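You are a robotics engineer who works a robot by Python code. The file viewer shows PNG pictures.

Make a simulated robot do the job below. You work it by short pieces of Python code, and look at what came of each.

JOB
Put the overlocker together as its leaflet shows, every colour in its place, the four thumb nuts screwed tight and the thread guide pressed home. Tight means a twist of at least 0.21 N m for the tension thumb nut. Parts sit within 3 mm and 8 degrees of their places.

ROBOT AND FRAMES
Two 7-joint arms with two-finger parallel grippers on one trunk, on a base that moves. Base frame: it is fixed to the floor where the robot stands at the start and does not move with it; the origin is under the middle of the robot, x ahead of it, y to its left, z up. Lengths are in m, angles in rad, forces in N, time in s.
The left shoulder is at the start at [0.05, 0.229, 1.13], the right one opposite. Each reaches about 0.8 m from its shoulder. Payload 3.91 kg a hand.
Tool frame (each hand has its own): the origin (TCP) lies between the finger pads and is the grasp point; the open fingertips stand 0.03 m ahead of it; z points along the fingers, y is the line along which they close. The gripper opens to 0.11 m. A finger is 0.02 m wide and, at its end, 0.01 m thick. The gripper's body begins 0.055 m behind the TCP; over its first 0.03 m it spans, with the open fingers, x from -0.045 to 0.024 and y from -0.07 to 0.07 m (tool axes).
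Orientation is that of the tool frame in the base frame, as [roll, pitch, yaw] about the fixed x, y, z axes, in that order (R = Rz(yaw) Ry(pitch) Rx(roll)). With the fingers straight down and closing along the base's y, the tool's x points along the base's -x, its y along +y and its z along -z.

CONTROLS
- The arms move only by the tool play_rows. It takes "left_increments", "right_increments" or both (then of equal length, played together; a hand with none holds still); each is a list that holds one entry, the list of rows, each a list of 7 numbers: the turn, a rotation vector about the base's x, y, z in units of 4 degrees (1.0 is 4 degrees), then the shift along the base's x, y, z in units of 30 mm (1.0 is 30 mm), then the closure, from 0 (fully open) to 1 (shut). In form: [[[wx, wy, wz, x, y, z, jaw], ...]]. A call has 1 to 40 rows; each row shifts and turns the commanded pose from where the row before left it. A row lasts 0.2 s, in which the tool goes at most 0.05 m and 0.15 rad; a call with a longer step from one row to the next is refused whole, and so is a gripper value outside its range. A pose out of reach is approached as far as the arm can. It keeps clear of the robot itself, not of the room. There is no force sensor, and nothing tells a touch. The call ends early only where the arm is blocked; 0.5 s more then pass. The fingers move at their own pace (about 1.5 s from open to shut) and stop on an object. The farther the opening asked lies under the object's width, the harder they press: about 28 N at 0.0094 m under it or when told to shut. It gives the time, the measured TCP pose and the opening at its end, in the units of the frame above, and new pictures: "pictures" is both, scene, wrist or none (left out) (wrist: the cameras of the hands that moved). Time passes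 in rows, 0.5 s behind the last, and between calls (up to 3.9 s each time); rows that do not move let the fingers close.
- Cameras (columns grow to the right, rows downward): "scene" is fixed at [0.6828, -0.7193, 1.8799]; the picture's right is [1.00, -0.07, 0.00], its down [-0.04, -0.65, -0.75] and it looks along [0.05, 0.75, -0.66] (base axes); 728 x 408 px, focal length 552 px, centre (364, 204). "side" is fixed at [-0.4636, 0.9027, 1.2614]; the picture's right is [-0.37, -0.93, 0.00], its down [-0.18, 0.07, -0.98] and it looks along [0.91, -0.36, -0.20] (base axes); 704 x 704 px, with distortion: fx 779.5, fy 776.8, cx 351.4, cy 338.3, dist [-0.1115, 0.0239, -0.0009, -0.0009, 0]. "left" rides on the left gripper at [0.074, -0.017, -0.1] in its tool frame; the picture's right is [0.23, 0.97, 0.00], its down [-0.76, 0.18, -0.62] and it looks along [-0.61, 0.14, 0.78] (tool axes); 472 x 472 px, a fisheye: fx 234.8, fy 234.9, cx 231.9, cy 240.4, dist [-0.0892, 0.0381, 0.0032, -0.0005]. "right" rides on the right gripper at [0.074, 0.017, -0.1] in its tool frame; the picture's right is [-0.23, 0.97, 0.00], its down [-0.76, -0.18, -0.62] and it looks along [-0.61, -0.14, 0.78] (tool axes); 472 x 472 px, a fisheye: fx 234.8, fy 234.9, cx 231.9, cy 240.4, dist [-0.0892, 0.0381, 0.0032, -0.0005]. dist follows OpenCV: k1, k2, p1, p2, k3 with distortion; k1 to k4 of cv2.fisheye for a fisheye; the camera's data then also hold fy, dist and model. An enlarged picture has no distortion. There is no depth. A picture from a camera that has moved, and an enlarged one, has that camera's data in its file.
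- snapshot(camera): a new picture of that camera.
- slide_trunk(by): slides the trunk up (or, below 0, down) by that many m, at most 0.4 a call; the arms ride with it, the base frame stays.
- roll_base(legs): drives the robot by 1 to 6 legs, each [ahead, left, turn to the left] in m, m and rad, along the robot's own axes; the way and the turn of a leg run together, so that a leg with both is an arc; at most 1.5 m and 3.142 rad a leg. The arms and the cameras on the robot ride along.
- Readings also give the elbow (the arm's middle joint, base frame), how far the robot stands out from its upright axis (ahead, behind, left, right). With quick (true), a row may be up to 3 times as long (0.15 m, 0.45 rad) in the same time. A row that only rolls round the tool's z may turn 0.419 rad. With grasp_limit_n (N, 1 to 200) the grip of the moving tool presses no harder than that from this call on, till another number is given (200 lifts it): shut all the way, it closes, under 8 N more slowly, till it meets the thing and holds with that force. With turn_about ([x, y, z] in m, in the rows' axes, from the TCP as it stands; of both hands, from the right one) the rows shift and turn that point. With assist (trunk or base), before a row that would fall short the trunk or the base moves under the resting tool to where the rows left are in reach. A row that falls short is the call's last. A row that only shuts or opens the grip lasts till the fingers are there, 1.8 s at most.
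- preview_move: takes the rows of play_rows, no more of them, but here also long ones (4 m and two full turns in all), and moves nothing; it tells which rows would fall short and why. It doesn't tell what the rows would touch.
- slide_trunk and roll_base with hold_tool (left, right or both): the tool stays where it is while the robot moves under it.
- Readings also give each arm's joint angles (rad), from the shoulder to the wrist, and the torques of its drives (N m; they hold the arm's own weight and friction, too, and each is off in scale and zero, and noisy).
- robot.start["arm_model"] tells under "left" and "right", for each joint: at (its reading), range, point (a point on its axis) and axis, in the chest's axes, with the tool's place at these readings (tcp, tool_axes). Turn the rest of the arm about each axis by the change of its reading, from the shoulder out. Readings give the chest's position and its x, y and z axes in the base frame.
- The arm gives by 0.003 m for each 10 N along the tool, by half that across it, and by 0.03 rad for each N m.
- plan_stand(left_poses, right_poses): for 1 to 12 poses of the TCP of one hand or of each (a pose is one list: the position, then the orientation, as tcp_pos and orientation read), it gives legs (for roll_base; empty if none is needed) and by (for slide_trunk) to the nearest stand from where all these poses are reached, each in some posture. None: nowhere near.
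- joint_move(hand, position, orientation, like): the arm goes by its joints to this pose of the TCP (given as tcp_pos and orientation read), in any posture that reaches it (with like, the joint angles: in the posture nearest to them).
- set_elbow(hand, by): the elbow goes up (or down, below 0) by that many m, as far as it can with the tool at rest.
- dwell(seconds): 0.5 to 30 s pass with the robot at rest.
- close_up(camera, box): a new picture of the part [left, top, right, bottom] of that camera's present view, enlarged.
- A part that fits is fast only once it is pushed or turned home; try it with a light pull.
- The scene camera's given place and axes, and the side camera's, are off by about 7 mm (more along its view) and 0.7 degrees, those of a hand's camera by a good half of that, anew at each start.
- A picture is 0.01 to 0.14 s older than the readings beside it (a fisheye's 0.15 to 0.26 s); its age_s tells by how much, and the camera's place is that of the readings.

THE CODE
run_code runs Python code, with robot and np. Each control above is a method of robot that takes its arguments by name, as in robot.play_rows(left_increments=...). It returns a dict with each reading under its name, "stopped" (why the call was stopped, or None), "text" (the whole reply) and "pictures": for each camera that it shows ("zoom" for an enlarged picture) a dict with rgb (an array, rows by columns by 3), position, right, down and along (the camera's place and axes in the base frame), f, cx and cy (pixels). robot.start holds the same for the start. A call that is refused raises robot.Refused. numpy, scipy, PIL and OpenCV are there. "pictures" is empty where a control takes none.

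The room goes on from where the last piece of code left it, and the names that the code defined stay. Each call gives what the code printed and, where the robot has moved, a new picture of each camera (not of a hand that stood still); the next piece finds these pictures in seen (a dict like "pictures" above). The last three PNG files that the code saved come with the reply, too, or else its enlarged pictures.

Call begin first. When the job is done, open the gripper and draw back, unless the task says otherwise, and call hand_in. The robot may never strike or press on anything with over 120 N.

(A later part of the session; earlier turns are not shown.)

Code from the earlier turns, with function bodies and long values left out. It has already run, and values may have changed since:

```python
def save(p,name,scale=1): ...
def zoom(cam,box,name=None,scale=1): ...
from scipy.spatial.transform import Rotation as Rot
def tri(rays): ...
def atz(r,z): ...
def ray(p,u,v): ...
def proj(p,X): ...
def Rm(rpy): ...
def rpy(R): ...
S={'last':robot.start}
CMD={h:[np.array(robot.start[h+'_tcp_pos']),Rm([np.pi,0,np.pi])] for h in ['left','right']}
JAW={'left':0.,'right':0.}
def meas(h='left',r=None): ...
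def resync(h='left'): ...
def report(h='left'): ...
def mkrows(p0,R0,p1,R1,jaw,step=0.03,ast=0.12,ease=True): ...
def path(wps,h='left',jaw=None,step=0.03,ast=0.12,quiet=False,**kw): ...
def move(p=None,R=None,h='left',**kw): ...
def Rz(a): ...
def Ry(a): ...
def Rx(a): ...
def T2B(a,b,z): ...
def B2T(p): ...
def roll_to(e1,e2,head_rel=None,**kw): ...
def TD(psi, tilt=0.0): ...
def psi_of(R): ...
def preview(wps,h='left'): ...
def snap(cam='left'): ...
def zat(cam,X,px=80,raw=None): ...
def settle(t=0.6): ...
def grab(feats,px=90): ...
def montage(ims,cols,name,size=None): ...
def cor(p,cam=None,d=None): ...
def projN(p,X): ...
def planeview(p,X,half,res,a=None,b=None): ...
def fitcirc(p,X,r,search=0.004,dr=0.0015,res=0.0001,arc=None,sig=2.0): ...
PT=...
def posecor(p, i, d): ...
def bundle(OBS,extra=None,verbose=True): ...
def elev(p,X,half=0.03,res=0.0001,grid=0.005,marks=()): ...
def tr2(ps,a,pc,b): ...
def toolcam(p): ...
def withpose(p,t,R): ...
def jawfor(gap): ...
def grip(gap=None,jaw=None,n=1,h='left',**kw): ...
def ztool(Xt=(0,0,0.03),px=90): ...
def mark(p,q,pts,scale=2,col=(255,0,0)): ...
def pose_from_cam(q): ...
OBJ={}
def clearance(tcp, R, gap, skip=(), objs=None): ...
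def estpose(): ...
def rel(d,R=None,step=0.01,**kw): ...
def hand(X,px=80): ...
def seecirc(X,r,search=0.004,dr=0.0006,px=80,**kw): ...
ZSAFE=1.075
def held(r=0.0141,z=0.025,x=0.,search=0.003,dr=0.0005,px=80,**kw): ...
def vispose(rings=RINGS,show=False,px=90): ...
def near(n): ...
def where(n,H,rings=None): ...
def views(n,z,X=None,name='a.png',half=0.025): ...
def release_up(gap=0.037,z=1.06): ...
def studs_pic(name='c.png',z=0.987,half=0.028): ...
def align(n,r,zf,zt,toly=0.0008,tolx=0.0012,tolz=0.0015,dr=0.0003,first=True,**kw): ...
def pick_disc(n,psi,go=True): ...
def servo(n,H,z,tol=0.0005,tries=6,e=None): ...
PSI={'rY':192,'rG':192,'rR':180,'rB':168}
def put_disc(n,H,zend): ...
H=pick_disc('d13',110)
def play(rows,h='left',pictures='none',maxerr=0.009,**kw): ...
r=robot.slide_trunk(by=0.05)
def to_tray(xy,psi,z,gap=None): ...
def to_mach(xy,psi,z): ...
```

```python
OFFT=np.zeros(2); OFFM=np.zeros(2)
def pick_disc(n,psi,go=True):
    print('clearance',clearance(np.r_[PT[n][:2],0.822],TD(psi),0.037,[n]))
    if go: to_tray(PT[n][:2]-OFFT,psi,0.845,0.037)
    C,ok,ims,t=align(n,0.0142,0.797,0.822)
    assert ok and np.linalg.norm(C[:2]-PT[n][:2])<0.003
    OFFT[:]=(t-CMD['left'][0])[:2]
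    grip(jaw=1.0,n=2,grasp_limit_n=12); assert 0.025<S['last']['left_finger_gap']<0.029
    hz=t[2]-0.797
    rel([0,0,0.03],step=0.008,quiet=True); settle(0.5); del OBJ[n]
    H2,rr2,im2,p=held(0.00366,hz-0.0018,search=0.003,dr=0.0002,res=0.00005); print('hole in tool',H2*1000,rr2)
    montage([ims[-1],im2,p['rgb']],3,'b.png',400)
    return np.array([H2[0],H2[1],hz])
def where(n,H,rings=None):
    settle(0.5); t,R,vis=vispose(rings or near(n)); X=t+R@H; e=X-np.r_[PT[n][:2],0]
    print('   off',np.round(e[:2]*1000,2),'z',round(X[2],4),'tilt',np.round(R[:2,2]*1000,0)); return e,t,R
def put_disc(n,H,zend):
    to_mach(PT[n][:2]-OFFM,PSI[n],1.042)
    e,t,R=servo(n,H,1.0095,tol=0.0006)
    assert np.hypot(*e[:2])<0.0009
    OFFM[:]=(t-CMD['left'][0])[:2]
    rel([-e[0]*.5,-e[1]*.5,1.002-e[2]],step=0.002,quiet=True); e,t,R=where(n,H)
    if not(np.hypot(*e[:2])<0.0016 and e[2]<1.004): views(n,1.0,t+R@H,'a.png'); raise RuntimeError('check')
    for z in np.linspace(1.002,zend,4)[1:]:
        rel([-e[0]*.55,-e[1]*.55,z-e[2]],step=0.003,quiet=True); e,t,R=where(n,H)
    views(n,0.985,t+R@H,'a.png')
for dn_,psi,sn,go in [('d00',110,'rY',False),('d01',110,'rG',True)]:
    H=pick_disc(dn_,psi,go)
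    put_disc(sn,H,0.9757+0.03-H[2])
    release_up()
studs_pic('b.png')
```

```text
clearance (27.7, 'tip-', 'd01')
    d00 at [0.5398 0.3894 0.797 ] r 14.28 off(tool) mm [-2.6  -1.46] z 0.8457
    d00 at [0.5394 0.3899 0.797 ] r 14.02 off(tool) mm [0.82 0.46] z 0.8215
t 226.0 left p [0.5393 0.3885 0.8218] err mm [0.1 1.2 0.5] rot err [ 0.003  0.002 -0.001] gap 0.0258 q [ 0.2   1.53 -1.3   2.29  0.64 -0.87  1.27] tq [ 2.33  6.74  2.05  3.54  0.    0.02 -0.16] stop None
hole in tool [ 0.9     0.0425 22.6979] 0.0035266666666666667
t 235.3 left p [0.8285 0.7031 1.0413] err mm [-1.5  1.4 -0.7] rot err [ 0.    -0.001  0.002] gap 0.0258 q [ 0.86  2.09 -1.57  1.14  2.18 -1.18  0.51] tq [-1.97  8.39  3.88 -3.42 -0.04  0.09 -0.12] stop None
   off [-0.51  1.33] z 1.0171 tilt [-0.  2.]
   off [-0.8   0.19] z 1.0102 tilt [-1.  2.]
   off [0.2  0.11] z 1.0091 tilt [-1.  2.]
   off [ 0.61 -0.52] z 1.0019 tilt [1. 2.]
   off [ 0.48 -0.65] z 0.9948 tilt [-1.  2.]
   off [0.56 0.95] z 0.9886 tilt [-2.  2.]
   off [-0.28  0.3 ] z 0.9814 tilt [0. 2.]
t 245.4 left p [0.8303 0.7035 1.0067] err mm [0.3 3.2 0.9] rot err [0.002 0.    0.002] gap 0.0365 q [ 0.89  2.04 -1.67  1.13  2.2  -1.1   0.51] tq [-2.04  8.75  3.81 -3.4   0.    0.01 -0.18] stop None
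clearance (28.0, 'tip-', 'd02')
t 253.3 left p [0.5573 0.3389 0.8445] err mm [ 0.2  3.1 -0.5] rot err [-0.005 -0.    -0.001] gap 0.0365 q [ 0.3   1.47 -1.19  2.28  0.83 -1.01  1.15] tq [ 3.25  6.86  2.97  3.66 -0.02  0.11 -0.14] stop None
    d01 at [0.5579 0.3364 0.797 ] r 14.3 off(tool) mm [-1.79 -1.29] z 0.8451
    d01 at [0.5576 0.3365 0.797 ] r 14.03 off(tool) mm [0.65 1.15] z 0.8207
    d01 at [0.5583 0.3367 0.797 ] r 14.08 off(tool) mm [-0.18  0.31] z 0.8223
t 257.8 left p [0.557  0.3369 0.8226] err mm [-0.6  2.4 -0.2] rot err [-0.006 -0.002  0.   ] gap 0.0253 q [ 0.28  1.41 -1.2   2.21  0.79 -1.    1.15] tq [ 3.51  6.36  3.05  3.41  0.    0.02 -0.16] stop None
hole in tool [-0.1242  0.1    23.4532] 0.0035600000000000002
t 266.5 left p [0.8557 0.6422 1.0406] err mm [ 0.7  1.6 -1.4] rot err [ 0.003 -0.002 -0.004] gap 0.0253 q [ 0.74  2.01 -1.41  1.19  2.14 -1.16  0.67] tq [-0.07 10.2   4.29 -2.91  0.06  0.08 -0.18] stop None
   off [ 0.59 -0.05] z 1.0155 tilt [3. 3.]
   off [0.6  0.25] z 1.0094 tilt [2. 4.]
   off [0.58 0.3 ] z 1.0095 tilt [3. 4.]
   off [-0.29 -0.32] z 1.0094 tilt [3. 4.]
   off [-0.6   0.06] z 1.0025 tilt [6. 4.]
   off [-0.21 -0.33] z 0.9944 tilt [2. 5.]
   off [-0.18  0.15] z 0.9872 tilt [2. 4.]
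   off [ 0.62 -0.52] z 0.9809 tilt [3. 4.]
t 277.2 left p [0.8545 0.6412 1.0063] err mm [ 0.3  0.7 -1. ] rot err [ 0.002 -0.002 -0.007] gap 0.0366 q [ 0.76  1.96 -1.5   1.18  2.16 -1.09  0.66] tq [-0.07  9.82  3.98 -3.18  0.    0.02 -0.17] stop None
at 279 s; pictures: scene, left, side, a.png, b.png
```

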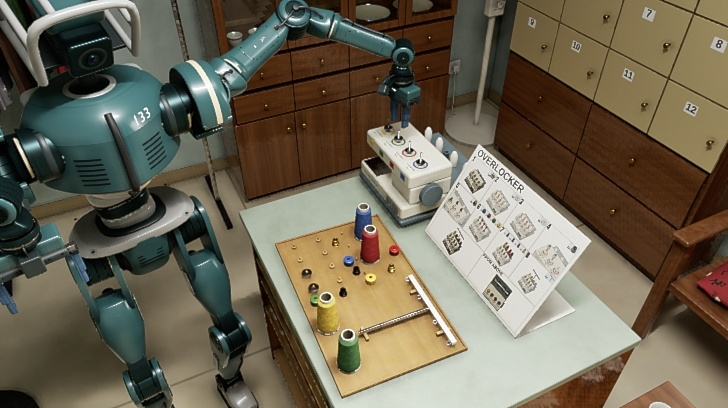

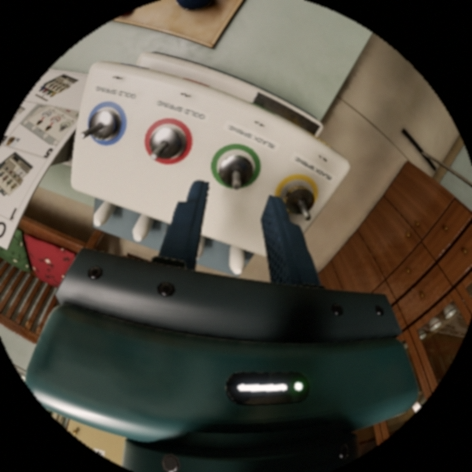

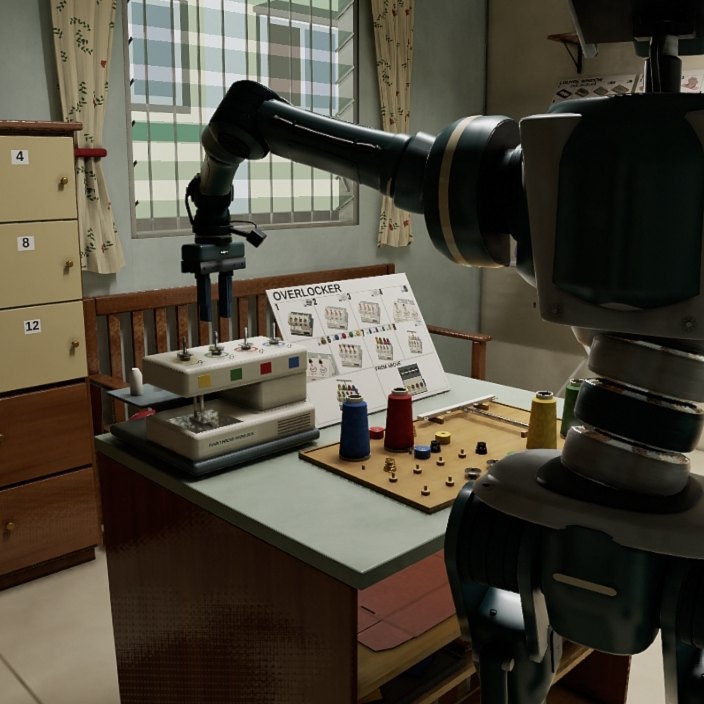

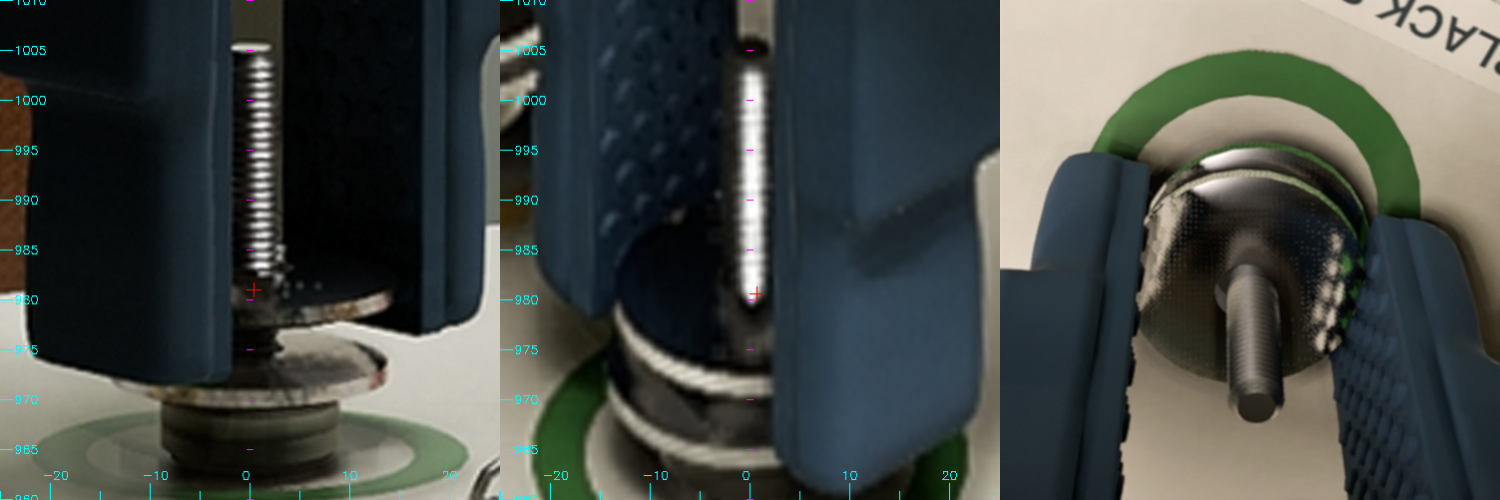

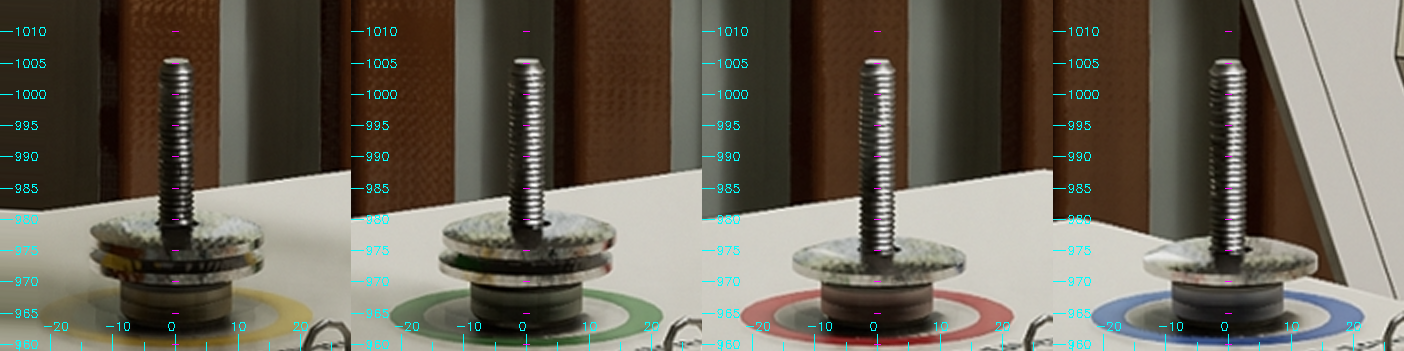

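```python
for dn_,psi,sn,go in [('d02',110,'rR',True),('d03',100,'rB',True)]:
    H=pick_disc(dn_,psi,go)
    put_disc(sn,H,0.9757+0.03-H[2])
    release_up()
studs_pic('b.png')
for n in ['d00','d01','d02','d03','d10','d11','d12','d13']: OBJ['p'+n]=(PT[n][:2].copy(),0.007,0.004,0.803)
for n in ['sk1','sk2','sg1','sg2']:
    print(n,[(psi,)+clearance(np.r_[PT[n][:2],0.8205],TD(psi),0.030,[n]) for psi in range(0,360,30)])
```

```text
clearance (27.7, 'tip-', 'd03')
t 284.8 left p [0.5752 0.2822 0.8437] err mm [-1.1  0.  -1.3] rot err [-0.003 -0.002  0.   ] gap 0.0366 q [ 0.38  1.3  -1.09  2.16  0.93 -1.18  1.07] tq [ 4.54  6.24  3.84  3.35 -0.08  0.1  -0.16] stop None
    d02 at [0.5784 0.284  0.797 ] r 14.15 off(tool) mm [-1.22  2.59] z 0.8438
    d02 at [0.5767 0.2838 0.797 ] r 14.25 off(tool) mm [ 0.89 -1.42] z 0.8211
    d02 at [0.5771 0.2836 0.797 ] r 14.1 off(tool) mm [-0.51 -0.56] z 0.8216
t 289.6 left p [0.576  0.2855 0.8238] err mm [-1.9  2.7 -0.1] rot err [-0.003 -0.002  0.   ] gap 0.0254 q [ 0.36  1.27 -1.11  2.1   0.9  -1.14  1.05] tq [ 4.91  5.66  3.88  3.3   0.02  0.02 -0.16] stop None
hole in tool [ 0.4242 -0.1    22.8421] 0.0035341666666666672
t 298.2 left p [0.8768 0.5833 1.0395] err mm [-2.1  1.6 -2.5] rot err [ 0.001 -0.003 -0.005] gap 0.0254 q [ 0.62  1.93 -1.21  1.2   2.08 -1.2   0.6 ] tq [ 1.69 11.86  4.76 -2.57 -0.03  0.05 -0.11] stop None
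   off [-2.6  -0.92] z 1.0149 tilt [3. 0.]
   off [ 0.81 -0.13] z 1.0104 tilt [4. 1.]
   off [0.79 0.07] z 1.0094 tilt [3. 0.]
   off [-0.21  0.01] z 1.0093 tilt [3. 0.]
   off [-0.99 -0.14] z 1.002 tilt [4. 2.]
   off [-0.14  0.17] z 0.9953 tilt [4. 1.]
   off [0.08 0.17] z 0.9876 tilt [ 3. -1.]
   off [-0.32 -0.06] z 0.9814 tilt [ 4. -0.]
t 308.9 left p [0.8797 0.5852 1.0068] err mm [-1.4  2.6 -1.1] rot err [ 0.001 -0.004 -0.003] gap 0.0364 q [ 0.62  1.88 -1.27  1.17  2.09 -1.13  0.58] tq [ 1.53 11.38  4.26 -2.86  0.    0.02 -0.16] stop None
clearance (16.7, 'tip-', 'nG')
t 315.8 left p [0.5939 0.2318 0.8431] err mm [-2.3  1.7 -1.9] rot err [ 0.001 -0.001 -0.007] gap 0.0364 q [ 0.3   1.09 -0.83  2.02  0.94 -1.38  0.75] tq [ 6.7   5.42  4.75  3.82  0.01 -0.03 -0.12] stop None
    d03 at [0.5957 0.2306 0.797 ] r 14.1 off(tool) mm [-1.42  1.98] z 0.8441
    d03 at [0.5954 0.2316 0.797 ] r 14.03 off(tool) mm [ 1.26 -0.66] z 0.8208
    d03 at [0.5955 0.2307 0.797 ] r 14.15 off(tool) mm [-0.65 -0.33] z 0.8215
t 320.3 left p [0.5951 0.2313 0.8219] err mm [-2.6  0.8 -1.9] rot err [ 0.    -0.002 -0.007] gap 0.0268 q [ 0.29  1.06 -0.85  1.96  0.91 -1.33  0.73] tq [ 6.21  5.49  4.46  3.61  0.    0.03 -0.16] stop None
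hole in tool [ 0.4908  0.0092 22.7414] 0.0036191666666666664
t 327.9 left p [0.904  0.5253 1.0401] err mm [-1.3  2.  -1.9] rot err [ 0.001  0.    -0.006] gap 0.0268 q [ 0.42  1.8  -0.86  1.11  1.96 -1.3   0.5 ] tq [ 3.22 12.78  4.68 -2.33  0.    0.08 -0.16] stop None
   off [0.54 0.37] z 1.0157 tilt [1. 1.]
   off [-0.98 -0.43] z 1.0094 tilt [0. 1.]
   off [-0.97 -0.31] z 1.0095 tilt [0. 1.]
   off [-0.06 -0.43] z 1.0099 tilt [1. 0.]
   off [-0.02  0.41] z 1.0016 tilt [0. 1.]
   off [-0.13 -0.29] z 0.9953 tilt [ 1. -0.]
   off [ 0.93 -0.22] z 0.9882 tilt [-0.  1.]
   off [ 0.05 -0.7 ] z 0.9806 tilt [1. 1.]
t 339.0 left p [0.9047 0.5245 1.0054] err mm [-1.   0.8 -1.9] rot err [ 0.001  0.    -0.006] gap 0.0366 q [ 0.41  1.76 -0.92  1.1   1.97 -1.22  0.5 ] tq [ 3.49 13.05  4.62 -2.37 -0.01  0.02 -0.17] stop None
sk1 [(0, 0.2, 'tip-', 'nB'), (30, -1.4, 'tip-', 'nB'), (60, -2.1, 'tip+', 'peg3'), (90, -11.7, 'body', 'cR'), (120, -20.7, 'body', 'cR'), (150, -21.1, 'body', 'cR'), (180, -9.4, 'body', 'cR'), (210, -1.4, 'tip+', 'nB'), (240, -8.6, 'body', 'cR'), (270, -20.5, 'body', 'cR'), (300, -20.7, 'body', 'cR'), (330, -13.0, 'body', 'cR')]
sk2 [(0, 9.1, 'body', 'cY'), (30, 14.7, 'tip-', 'pd13'), (60, 25.8, 'tip-', 'pd13'), (90, 12.4, 'body', 'cY'), (120, 12.2, 'body', 'cY'), (150, 10.6, 'tip+', 'pd13'), (180, 11.3, 'tip+', 'pd13'), (210, 8.5, 'cam', 'cY'), (240, 8.5, 'cam', 'cY'), (270, 27.3, 'tip-', 'pd13'), (300, 12.9, 'body', 'cY'), (330, 10.6, 'tip-', 'pd13')]
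sg1 [(0, 8.5, 'cam', 'cB'), (30, 9.8, 'tip+', 'peg1'), (60, -2.0, 'body', 'cB'), (90, -3.7, 'body', 'cB'), (120, -16.4, 'body', 'cB'), (150, 10.5, 'body', 'cB'), (180, 7.1, 'body', 'cR'), (210, 8.5, 'body', 'cB'), (240, -14.5, 'body', 'cB'), (270, -3.7, 'body', 'cB'), (300, 0.6, 'body', 'cB'), (330, 8.5, 'cam', 'cB')]
sg2 [(0, -21.0, 'body', 'cR'), (30, -17.9, 'body', 'cR'), (60, -2.6, 'body', 'cR'), (90, 8.5, 'cam', 'cR'), (120, 8.5, 'cam', 'cR'), (150, 14.5, 'body', 'cR'), (180, -15.0, 'body', 'cR'), (210, -17.9, 'body', 'cR'), (240, -20.3, 'body', 'cR'), (270, 0.7, 'body', 'cR'), (300, 7.0, 'body', 'cR'), (330, -6.5, 'body', 'cR')]
at 340 s; pictures: scene, left, side, a.png, b.png
```

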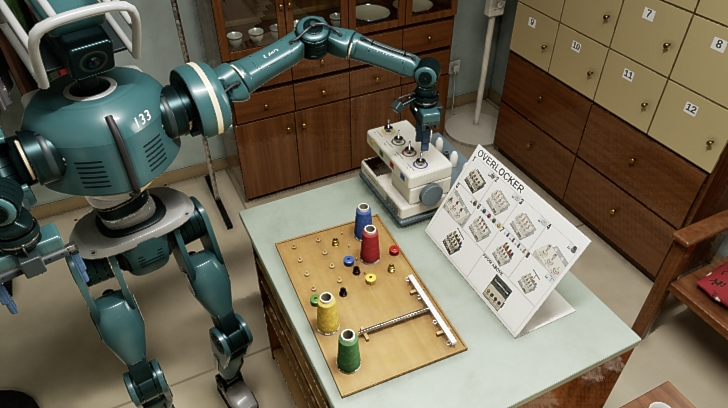

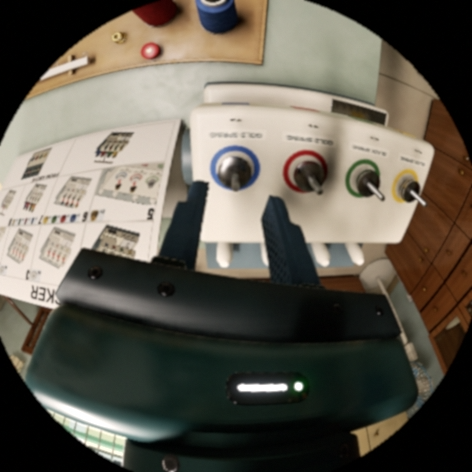

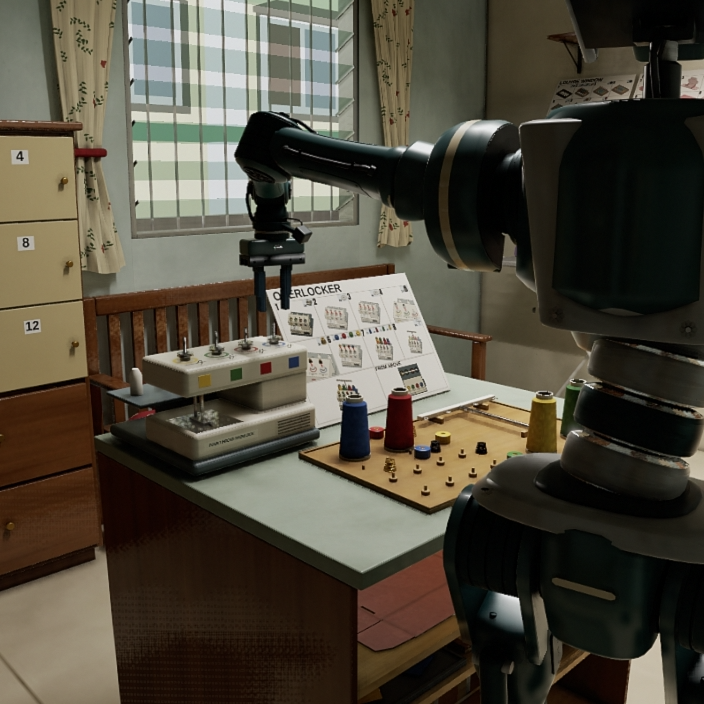

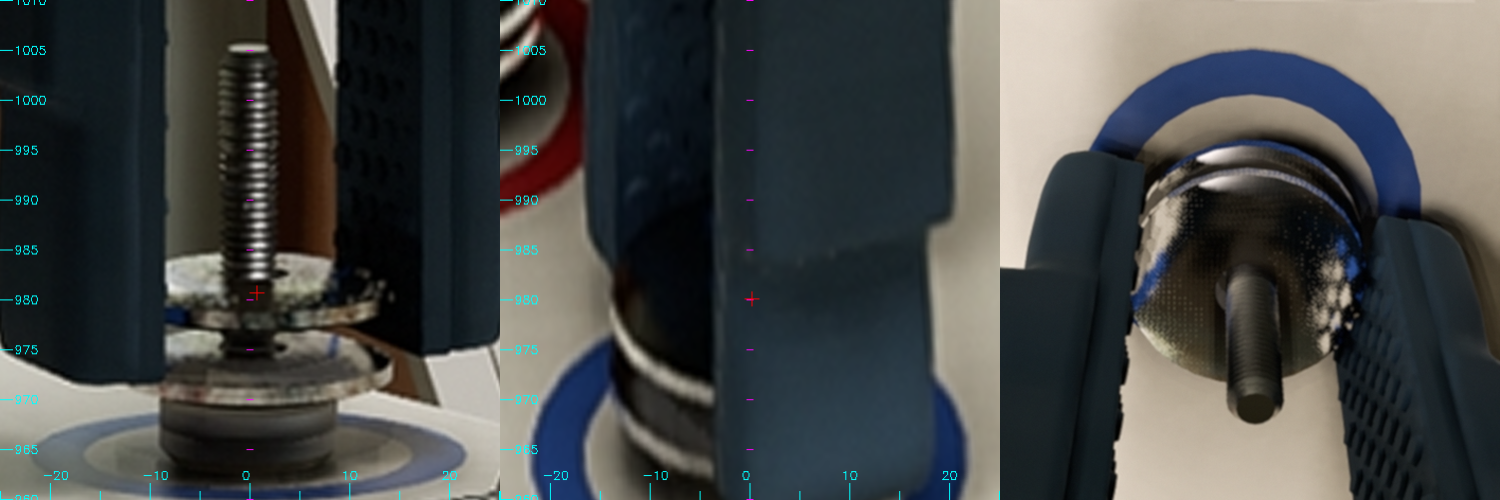

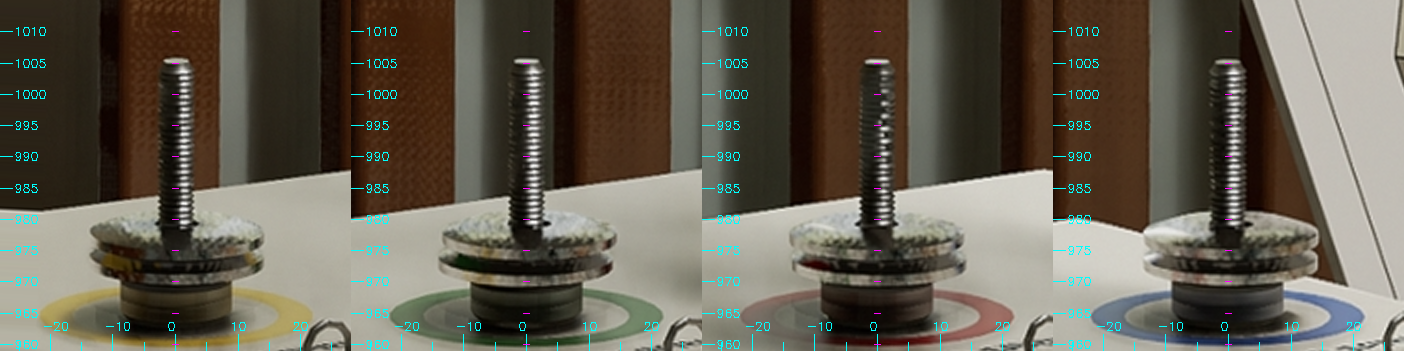

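```python
def grasp_pose(xy,zc,psi,tilt,depth=0.0275):
    R=TD(psi,tilt); return np.r_[xy,zc]-R@[0,0,depth],R
def search(n,zc,gap,psis,tilts,depth=0.0275,top=6):
    out=[]
    near_={k:v for k,v in OBJ.items() if np.linalg.norm(v[0]-PT[n][:2])<0.16}
    for psi in psis:
        for tl in tilts:
            p,R=grasp_pose(PT[n][:2],zc,psi,tl,depth)
            c=min(clearance(p+[0,0,dz],R,gap,[n],near_) for dz in (0,)); out.append((c[0],psi,tl,c[1],c[2]))
    return sorted(out,reverse=True)[:top]
print('sk1 upright',search('sk1',0.7955,0.027,range(0,360,6),[0]))
print('sk1',search('sk1',0.7955,0.027,range(60,270,8),[-20,-10,10,15,20],top=10))
for n in ['sk2','sg1','sg2']: print(n,search(n,0.7955,0.029,range(60,230,6),[0]))
```

```text
sk1 upright [(1.9, 6, 0, 'tip-', 'nB'), (1.7, 12, 0, 'tip+', 'peg3'), (1.7, 0, 0, 'tip-', 'nB'), (0.9, 354, 0, 'tip-', 'nB'), (0.1, 348, 0, 'tip-', 'nB'), (0.1, 18, 0, 'tip+', 'peg3')]
sk1 [(3.2, 100, -20, 'tip+', 'peg3'), (1.9, 188, 20, 'tip+', 'nB'), (1.9, 188, 15, 'tip+', 'nB'), (1.9, 188, 10, 'tip+', 'nB'), (1.6, 180, 20, 'tip+', 'nB'), (1.6, 180, 15, 'tip+', 'nB'), (1.6, 180, 10, 'tip+', 'nB'), (1.4, 92, -10, 'body', 'cR'), (0.8, 92, -20, 'tip+', 'peg3'), (0.7, 196, 20, 'tip-', 'peg3')]
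sk2 [(29.6, 72, 0, 'tip-', 'pd13'), (27.9, 66, 0, 'tip-', 'pd13'), (26.2, 60, 0, 'tip-', 'pd13'), (26.0, 78, 0, 'body', 'cY'), (19.6, 84, 0, 'body', 'cY'), (15.1, 126, 0, 'body', 'cY')]
sg1 [(16.0, 168, 0, 'body', 'cR'), (14.7, 162, 0, 'tip+', 'peg0'), (14.0, 156, 0, 'tip+', 'peg0'), (11.2, 198, 0, 'tip-', 'peg1'), (11.1, 192, 0, 'body', 'cR'), (10.6, 150, 0, 'body', 'cB')]
sg2 [(15.9, 144, 0, 'cam', 'cR'), (14.7, 150, 0, 'body', 'cR'), (11.9, 138, 0, 'cam', 'cR'), (11.0, 132, 0, 'cam', 'cR'), (11.0, 126, 0, 'cam', 'cR'), (11.0, 120, 0, 'cam', 'cR')]
at 340 s; pictures: none, as the robot has not moved
```

```python
n='sk2'
to_tray(PT[n][:2]-OFFT,72,0.85,0.029)
C,ok,ims,t=align(n,0.008,0.805,0.826,dr=0.0003,res=0.00005)
p=ztool((0,0,0.025),80); ps=zat('scene',C,121)
montage([ims[0],ims[-1],p['rgb'],elev(ps,C,0.03)],4,'a.png',380)
```

```text
t 346.4 left p [0.6723 0.2132 0.8482] err mm [-1.2  1.8 -1.8] rot err [-0.001  0.001 -0.006] gap 0.0288 q [ 0.4   1.06 -0.76  1.76  1.04 -1.38  0.02] tq [ 7.3   6.22  5.28  3.08 -0.01  0.01 -0.17] stop None
    sk2 at [0.6744 0.2134 0.805 ] r 7.72 off(tool) mm [0.14 1.83] z 0.8477
    sk2 at [0.6776 0.2125 0.805 ] r 8.26 off(tool) mm [0.18 4.69] z 0.8263
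    sk2 at [0.6795 0.2148 0.805 ] r 7.79 off(tool) mm [2.32 2.55] z 0.8269
    sk2 at [0.6827 0.2124 0.805 ] r 8.09 off(tool) mm [-2.51  4.57] z 0.8251
    sk2 at [0.6858 0.2105 0.805 ] r 7.95 off(tool) mm [-2.94  3.97] z 0.827
    sk2 at [0.6891 0.2102 0.805 ] r 7.84 off(tool) mm [-2.44  4.9 ] z 0.8256
    sk2 at [0.6923 0.213  0.805 ] r 8.39 off(tool) mm [3.13 4.38] z 0.8255
at 355 s; pictures: scene, left, side, a.png
```

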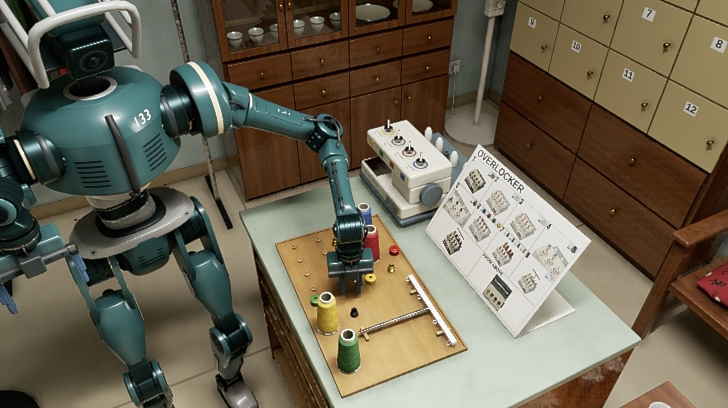

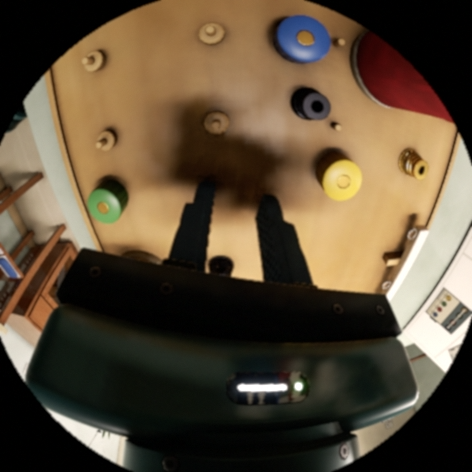

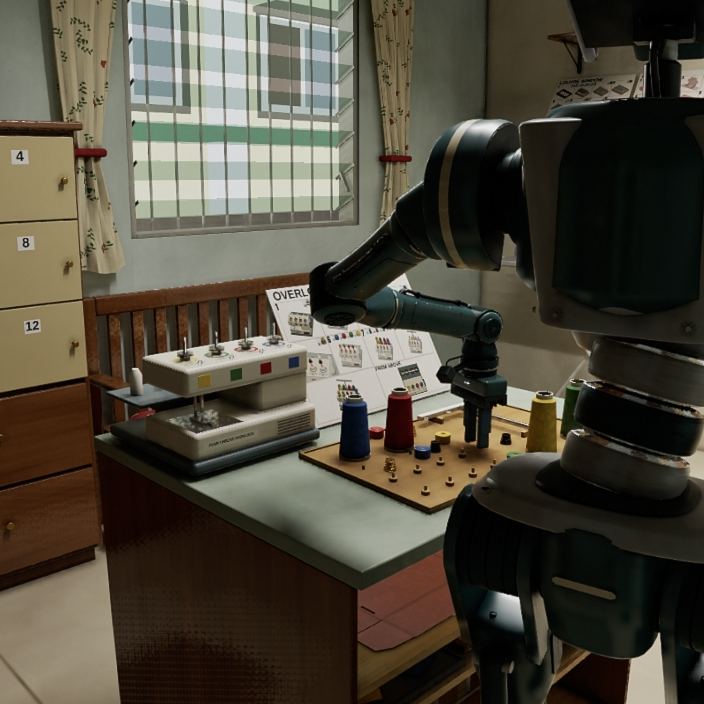

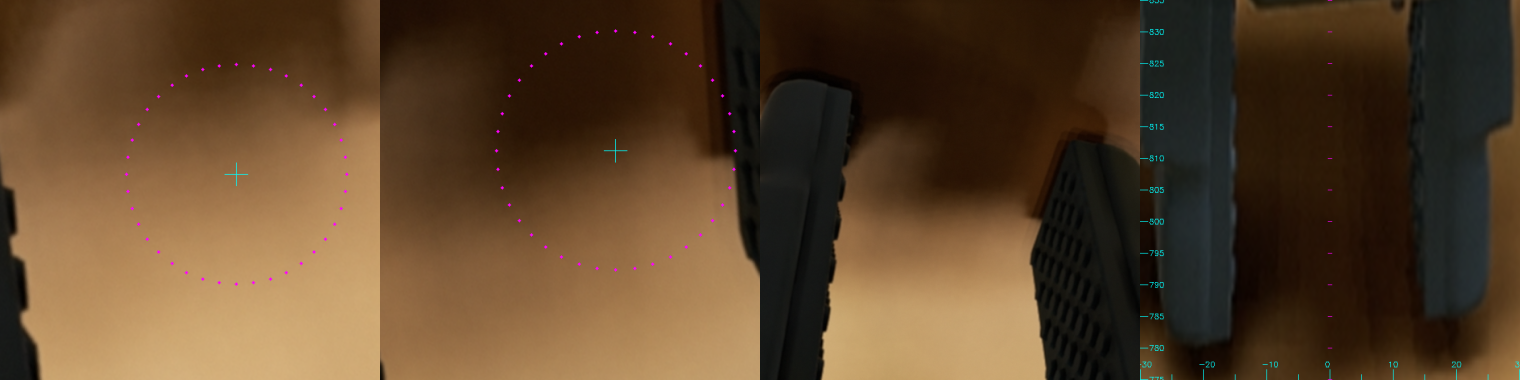

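```python
print(S['last']['left_elbow'],B2T(np.array(S['last']['left_elbow'])))
p=CMD['left'][0]; move(np.r_[p[:2],0.93],step=0.012); print(S['last']['left_elbow'])
pc=zoom('scene',[295,250,416,335]); pc['cam']='scene'; save(pc,'a.png',1.5)
ps=zoom('side',[420,385,537,485]); ps['cam']='side'; save(ps,'b.png',1.2)
```

```text
[0.6341, 0.4999, 1.0954] [0.7768 0.2205 1.0954]
t 357.2 left p [0.6906 0.2098 0.9273] err mm [-2.4 -1.5 -2.7] rot err [-0.001  0.001 -0.005] gap 0.0288 q [ 0.5   1.15 -0.68  1.84  1.18 -1.54  0.  ] tq [ 7.9   5.58  5.68  2.62  0.    0.01 -0.12] stop None
[0.6495, 0.5094, 1.1348]
at 357 s; pictures: scene, left, side, a.png, b.png
```

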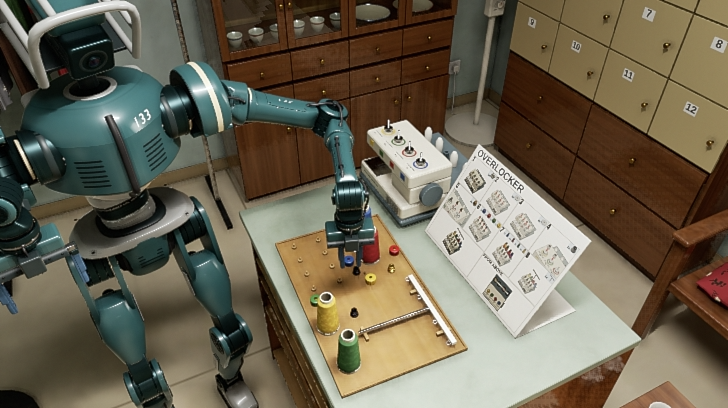

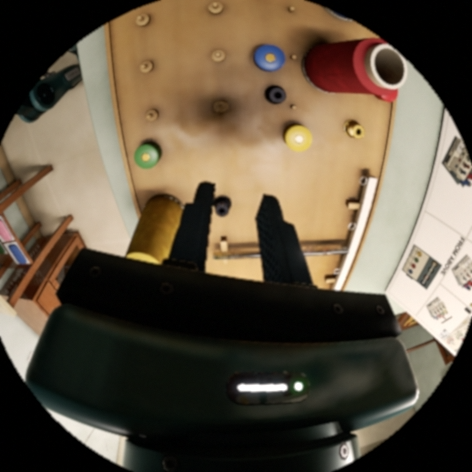

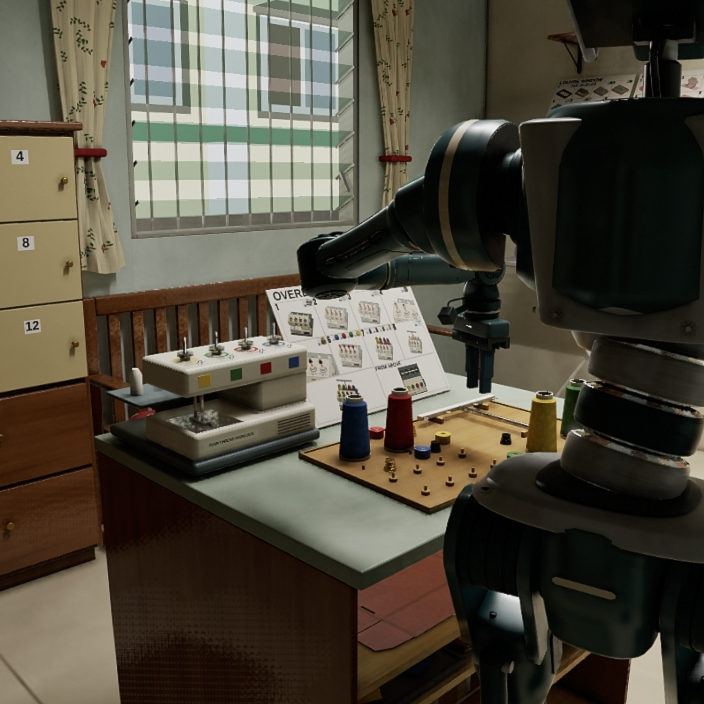

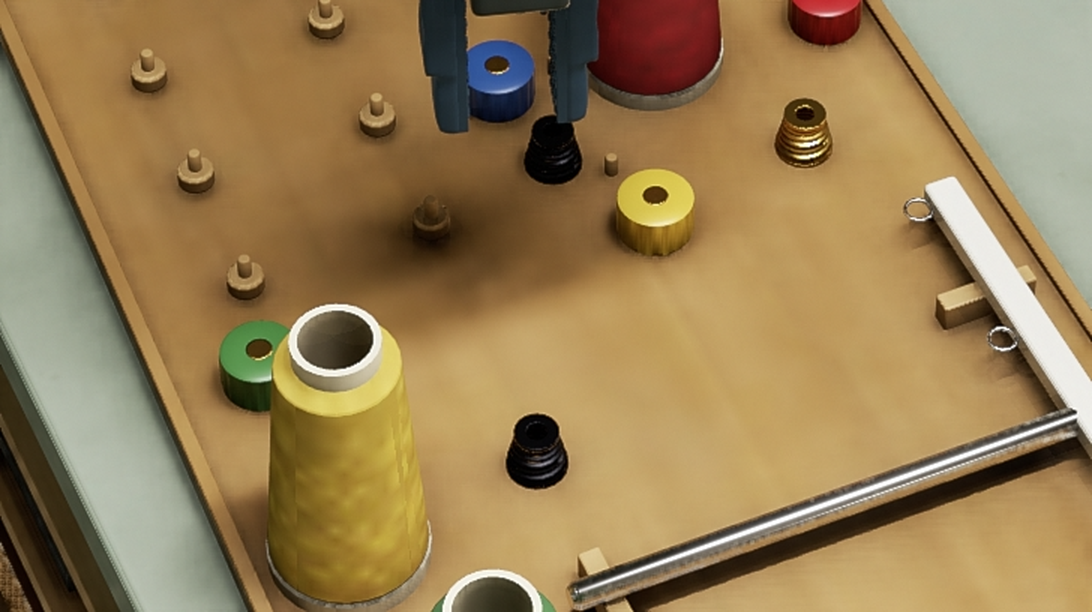

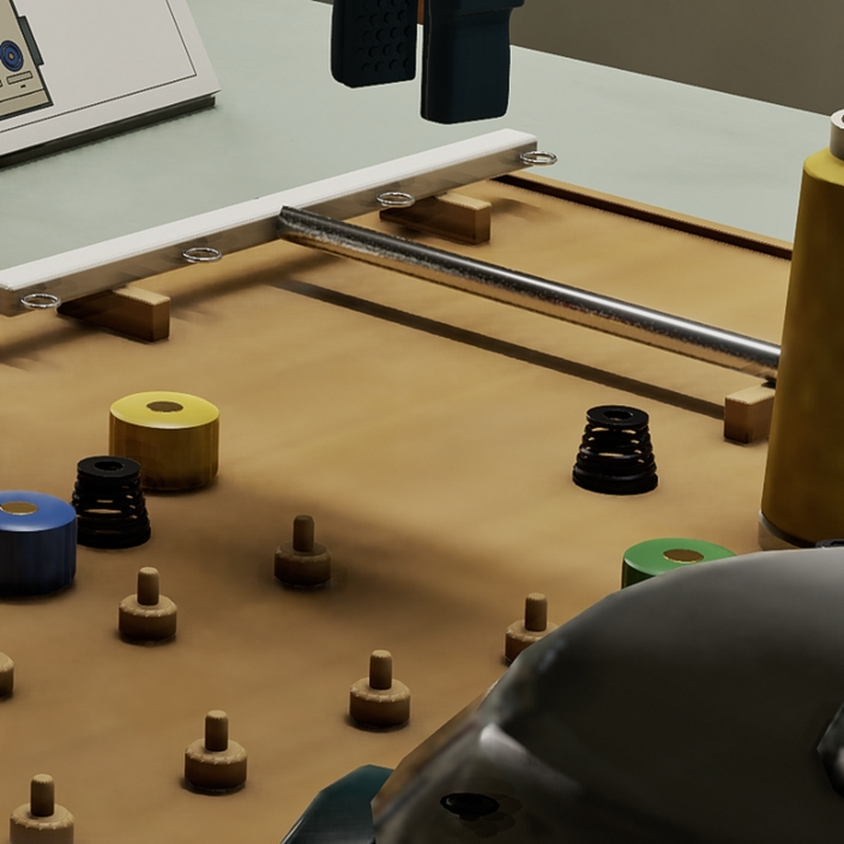

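```python
X,e=tri([ray(cor(pc),536/1.5,429/1.5),ray(cor(ps),617/1.2,414/1.2)]); print(X,B2T(X),e)
PT['sk2']=X; OBJ['sk2']=(X[:2].copy(),0.011,0.008,0.805)
print(search('sk2',0.7985,0.029,range(0,230,6),[0],top=8))
def align(n,r,zf,zt,toly=0.0008,tolx=0.0012,tolz=0.0015,dr=0.0003,only_look=False,**kw):
    C0=np.r_[PT[n][:2],zf]; ims=[]; ok=False
    for it in range(7):
        settle(0.5); C,rr,im,p,t,R=seecirc(C0,r,dr=dr,search=0.004,**kw); ims.append(im)
        d=C-(t+R@[0,0,(t[2]-zf)/-R[2,2]]); dt=R.T@d; print('   ',n,'at',C,'r',round(rr*1000,2),'off(tool) mm',np.round(dt[:2]*1000,2),'z',round(t[2],4))
        if np.linalg.norm(C-C0)>0.0025 or only_look: break
        ok=abs(dt[0])<tolx and abs(dt[1])<toly and abs(t[2]-zt)<tolz
        if ok: break
        if t[2]-zt>0.01: path([(CMD['left'][0]+[d[0],d[1],-0.004],None,0.01),(CMD['left'][0]+[d[0],d[1],zt-t[2]],None,0.008)],quiet=True)
        else: rel([d[0]*.7,d[1]*.7,(zt-t[2])*.7],quiet=True)
    return C,ok,ims,t
```

```text
[0.697  0.1453 0.8053] [ 0.6998 -0.1313  0.8053] [1.4499045447698732e-05, 1.4499045447598866e-05]
[(17.8, 216, 0, 'body', 'cY'), (15.1, 210, 0, 'cam', 'cY'), (14.0, 204, 0, 'cam', 'cY'), (14.0, 198, 0, 'cam', 'cY'), (14.0, 192, 0, 'cam', 'cY'), (14.0, 186, 0, 'cam', 'cY'), (14.0, 180, 0, 'cam', 'cY'), (14.0, 174, 0, 'cam', 'cY')]
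at 357 s; pictures: none, as the robot has not moved
```

```python
n='sk2'
preview([(np.r_[PT[n][:2],0.97],TD(214)),(np.r_[PT[n][:2],0.825],None)])
to_tray(PT[n][:2]-OFFT,214,0.86,0.029)
C,ok,ims,t=align(n,0.008,0.805,0.826,dr=0.0003,res=0.00005,only_look=True)
p=ztool((0,0,0.04),80)
montage([ims[0],p['rgb']],4,'a.png',380)
```

```text
every row is in reach
t 363.9 left p [0.6998 0.1436 0.857 ] err mm [ 0.4 -0.8 -3. ] rot err [-0.003  0.    -0.007] gap 0.0288 q [ 0.52  0.79 -0.64  1.51  0.92 -1.56  2.34] tq [10.43  3.48  4.8   3.8  -0.07  0.13 -0.18] stop None
    sk2 at [0.697  0.1442 0.805 ] r 7.83 off(tool) mm [0.66 2.37] z 0.8562
at 364 s; pictures: scene, left, side, a.png
```

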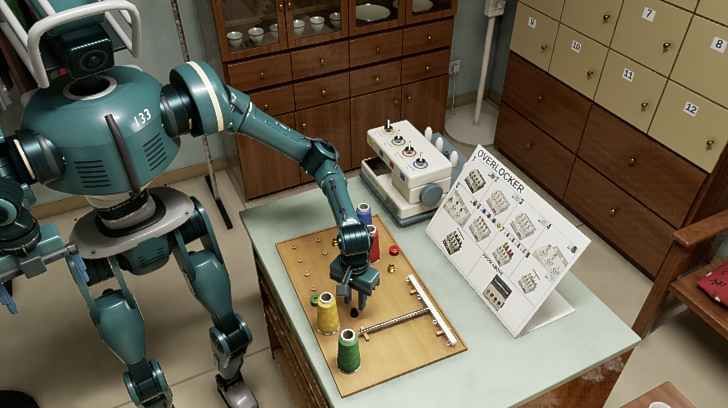

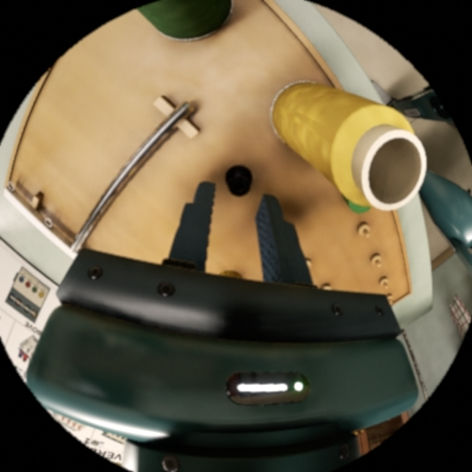

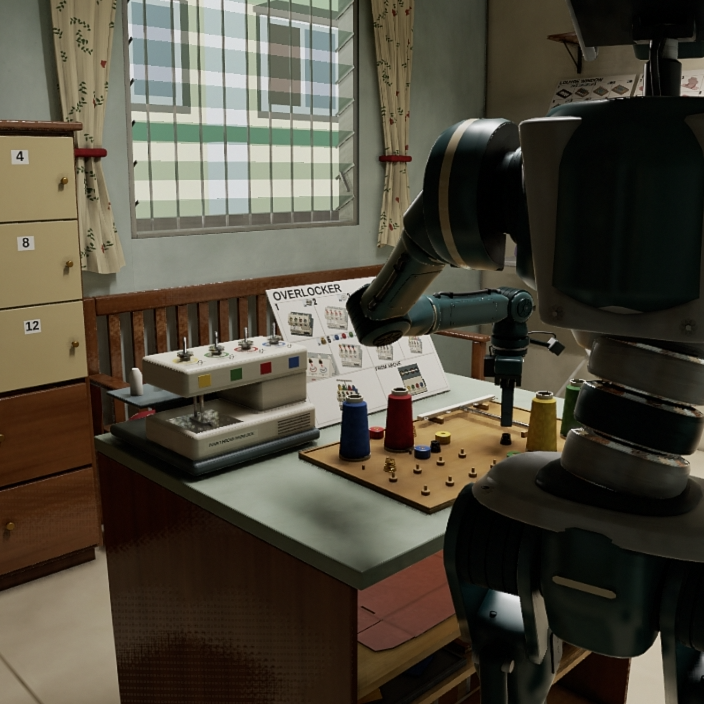

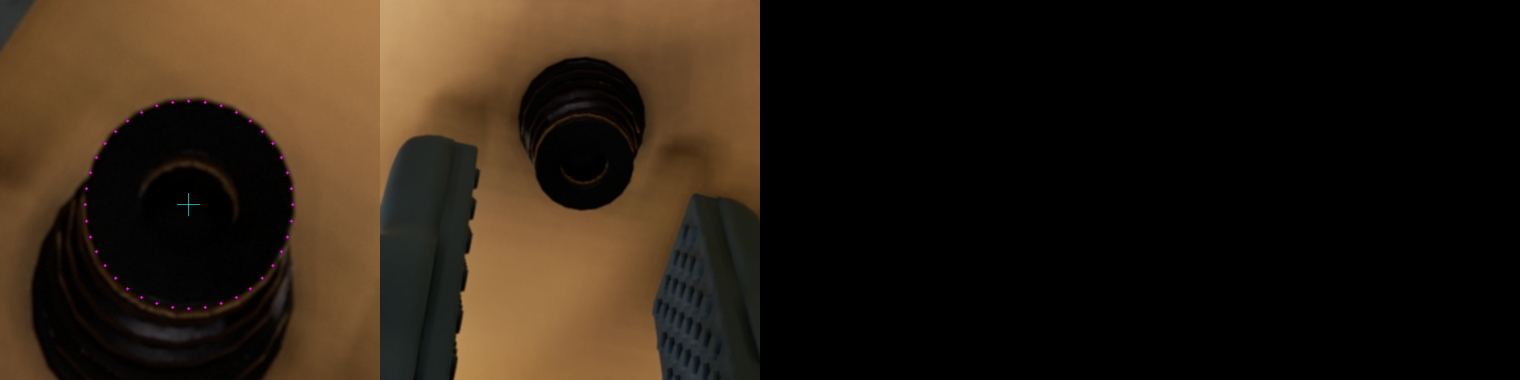

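```python
C,ok,ims,t=align(n,0.0079,0.805,0.826,dr=0.0002,res=0.00005); print(ok,B2T(np.array(S['last']['left_elbow'])))
assert ok
grip(jaw=1.0,n=2,grasp_limit_n=10)
hz=t[2]-0.805
rel([0,0,0.02],step=0.006,quiet=True); settle(0.5)
H2,rr2,im2,p=held(0.0079,hz,search=0.003,dr=0.0002,res=0.00005); print('top in tool',H2*1000,rr2)
t,R=estpose(); X=t+R@H2
pc=zat('scene',X,121); ps=zat('side',X,117)
montage([im2,p['rgb'],elev(pc,X-[0,0,.008],0.025,marks=[X]),elev(ps,X-[0,0,.008],0.025,marks=[X])],4,'a.png',380)
```

```text
sk2 at [0.697  0.1441 0.805 ] r 7.83 off(tool) mm [0.79 2.26] z 0.8562
    sk2 at [0.6969 0.1442 0.805 ] r 7.89 off(tool) mm [-0.61 -1.9 ] z 0.8278
    sk2 at [0.6972 0.1454 0.805 ] r 7.89 off(tool) mm [-0.49 -0.15] z 0.8262
True [0.735  0.1662 1.0519]
t 369.5 left p [0.6967 0.1447 0.8254] err mm [-1.7  0.1 -3.1] rot err [-0.004 -0.001 -0.007] gap 0.0172 q [ 0.49  0.76 -0.65  1.45  0.88 -1.5   2.33] tq [ 9.93  4.03  4.65  3.82 -0.02  0.07 -0.17] stop None
top in tool [-0.3242  0.0333 21.2462] 0.007840833333333333
at 371 s; pictures: scene, left, side, a.png
```

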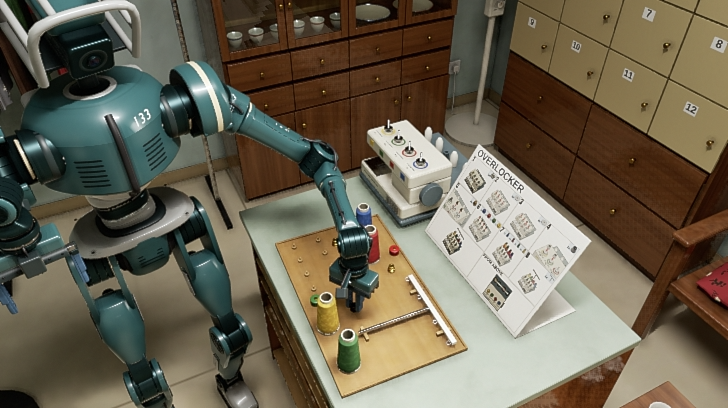

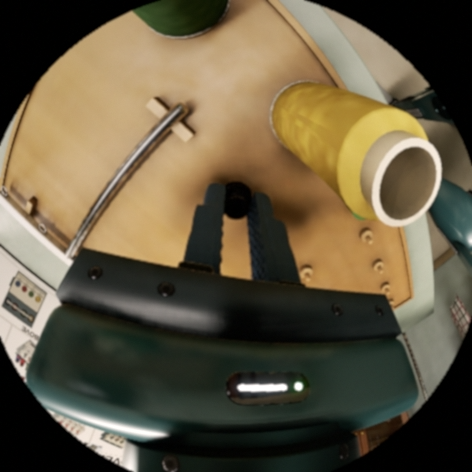

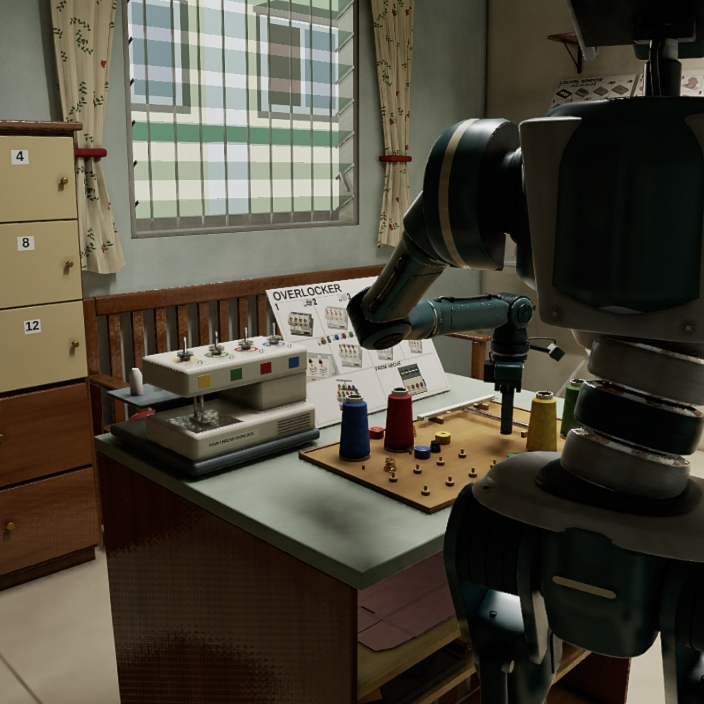

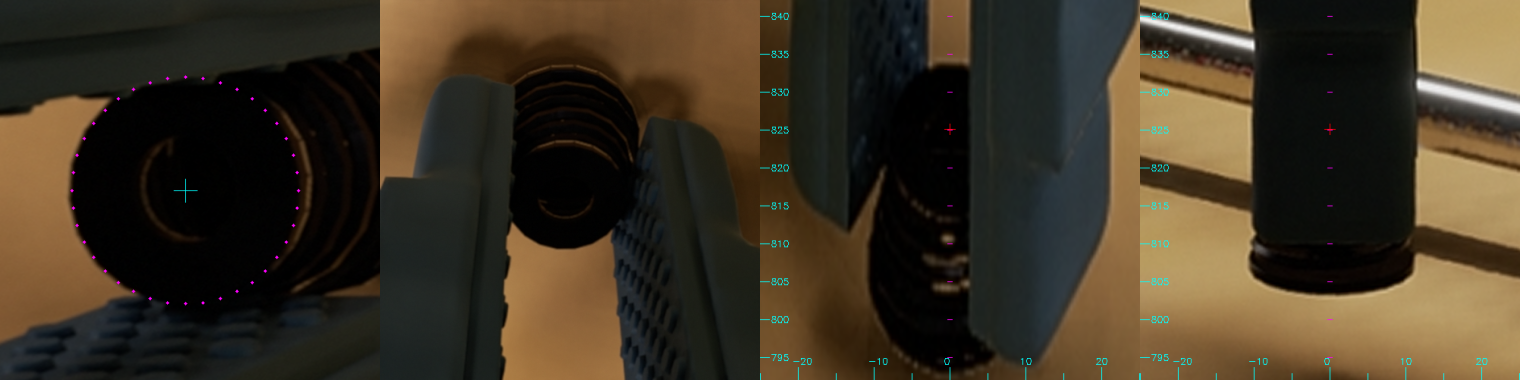

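```python
del OBJ['sk2']
H=np.array([H2[0],H2[1],H2[2]+0.0175])
def put_spring(n,H,R0=None,zend=0.9805):
    R0=TD(PSI[n]) if R0 is None else R0
    tgt=np.r_[PT[n][:2]-OFFM,1.016]-R0@H
    p=CMD['left'][0]
    path([(np.r_[p[:2],0.98],None,0.025),(T2B(0.88,0.2,ZSAFE+0.01),R0,0.04),(np.r_[tgt[:2],ZSAFE+0.01],None,0.035),(tgt,None,0.012)])
    e,t,R=servo(n,H,1.0078,tol=0.0006)
    views(n,1.008,t+R@H,'b.png')
    assert np.hypot(*e[:2])<0.0009
    OFFM[:]=(t-CMD['left'][0])[:2]
    for z in (1.001,0.993,0.987,zend):
        rel([-e[0]*.55,-e[1]*.55,z-e[2]],step=0.002,quiet=True); e,t,R=where(n,H)
        if not(np.hypot(*e[:2])<0.0016 and e[2]<z+0.002): views(n,1.0,t+R@H,'a.png'); raise RuntimeError('check')
    views(n,0.99,t+R@H,'a.png')
put_spring('rY',H)
```

```text
t 377.6 left p [0.8272 0.7006 1.0527] err mm [-3.4 -0.4 -2. ] rot err [ 0.001 -0.003 -0.001] gap 0.0172 q [ 0.89  2.11 -1.55  1.17  2.14 -1.2   0.54] tq [-2.09  8.83  4.16 -2.93  0.    0.11 -0.15] stop None
   off [-2.22 -0.1 ] z 1.0142 tilt [3. 2.]
   off [ 0.73 -0.3 ] z 1.008 tilt [4. 2.]
   off [ 0.66 -0.15] z 1.0082 tilt [4. 2.]
   off [-0.35 -0.04] z 1.0081 tilt [4. 2.]
   off [0.41 0.25] z 1.0 tilt [4. 2.]
   off [-0.09  0.29] z 0.9935 tilt [4. 4.]
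   off [0.7  0.17] z 0.9875 tilt [3. 3.]
   off [-0.26  0.11] z 0.9802 tilt [3. 2.]
at 388 s; pictures: scene, left, side, b.png, a.png
```

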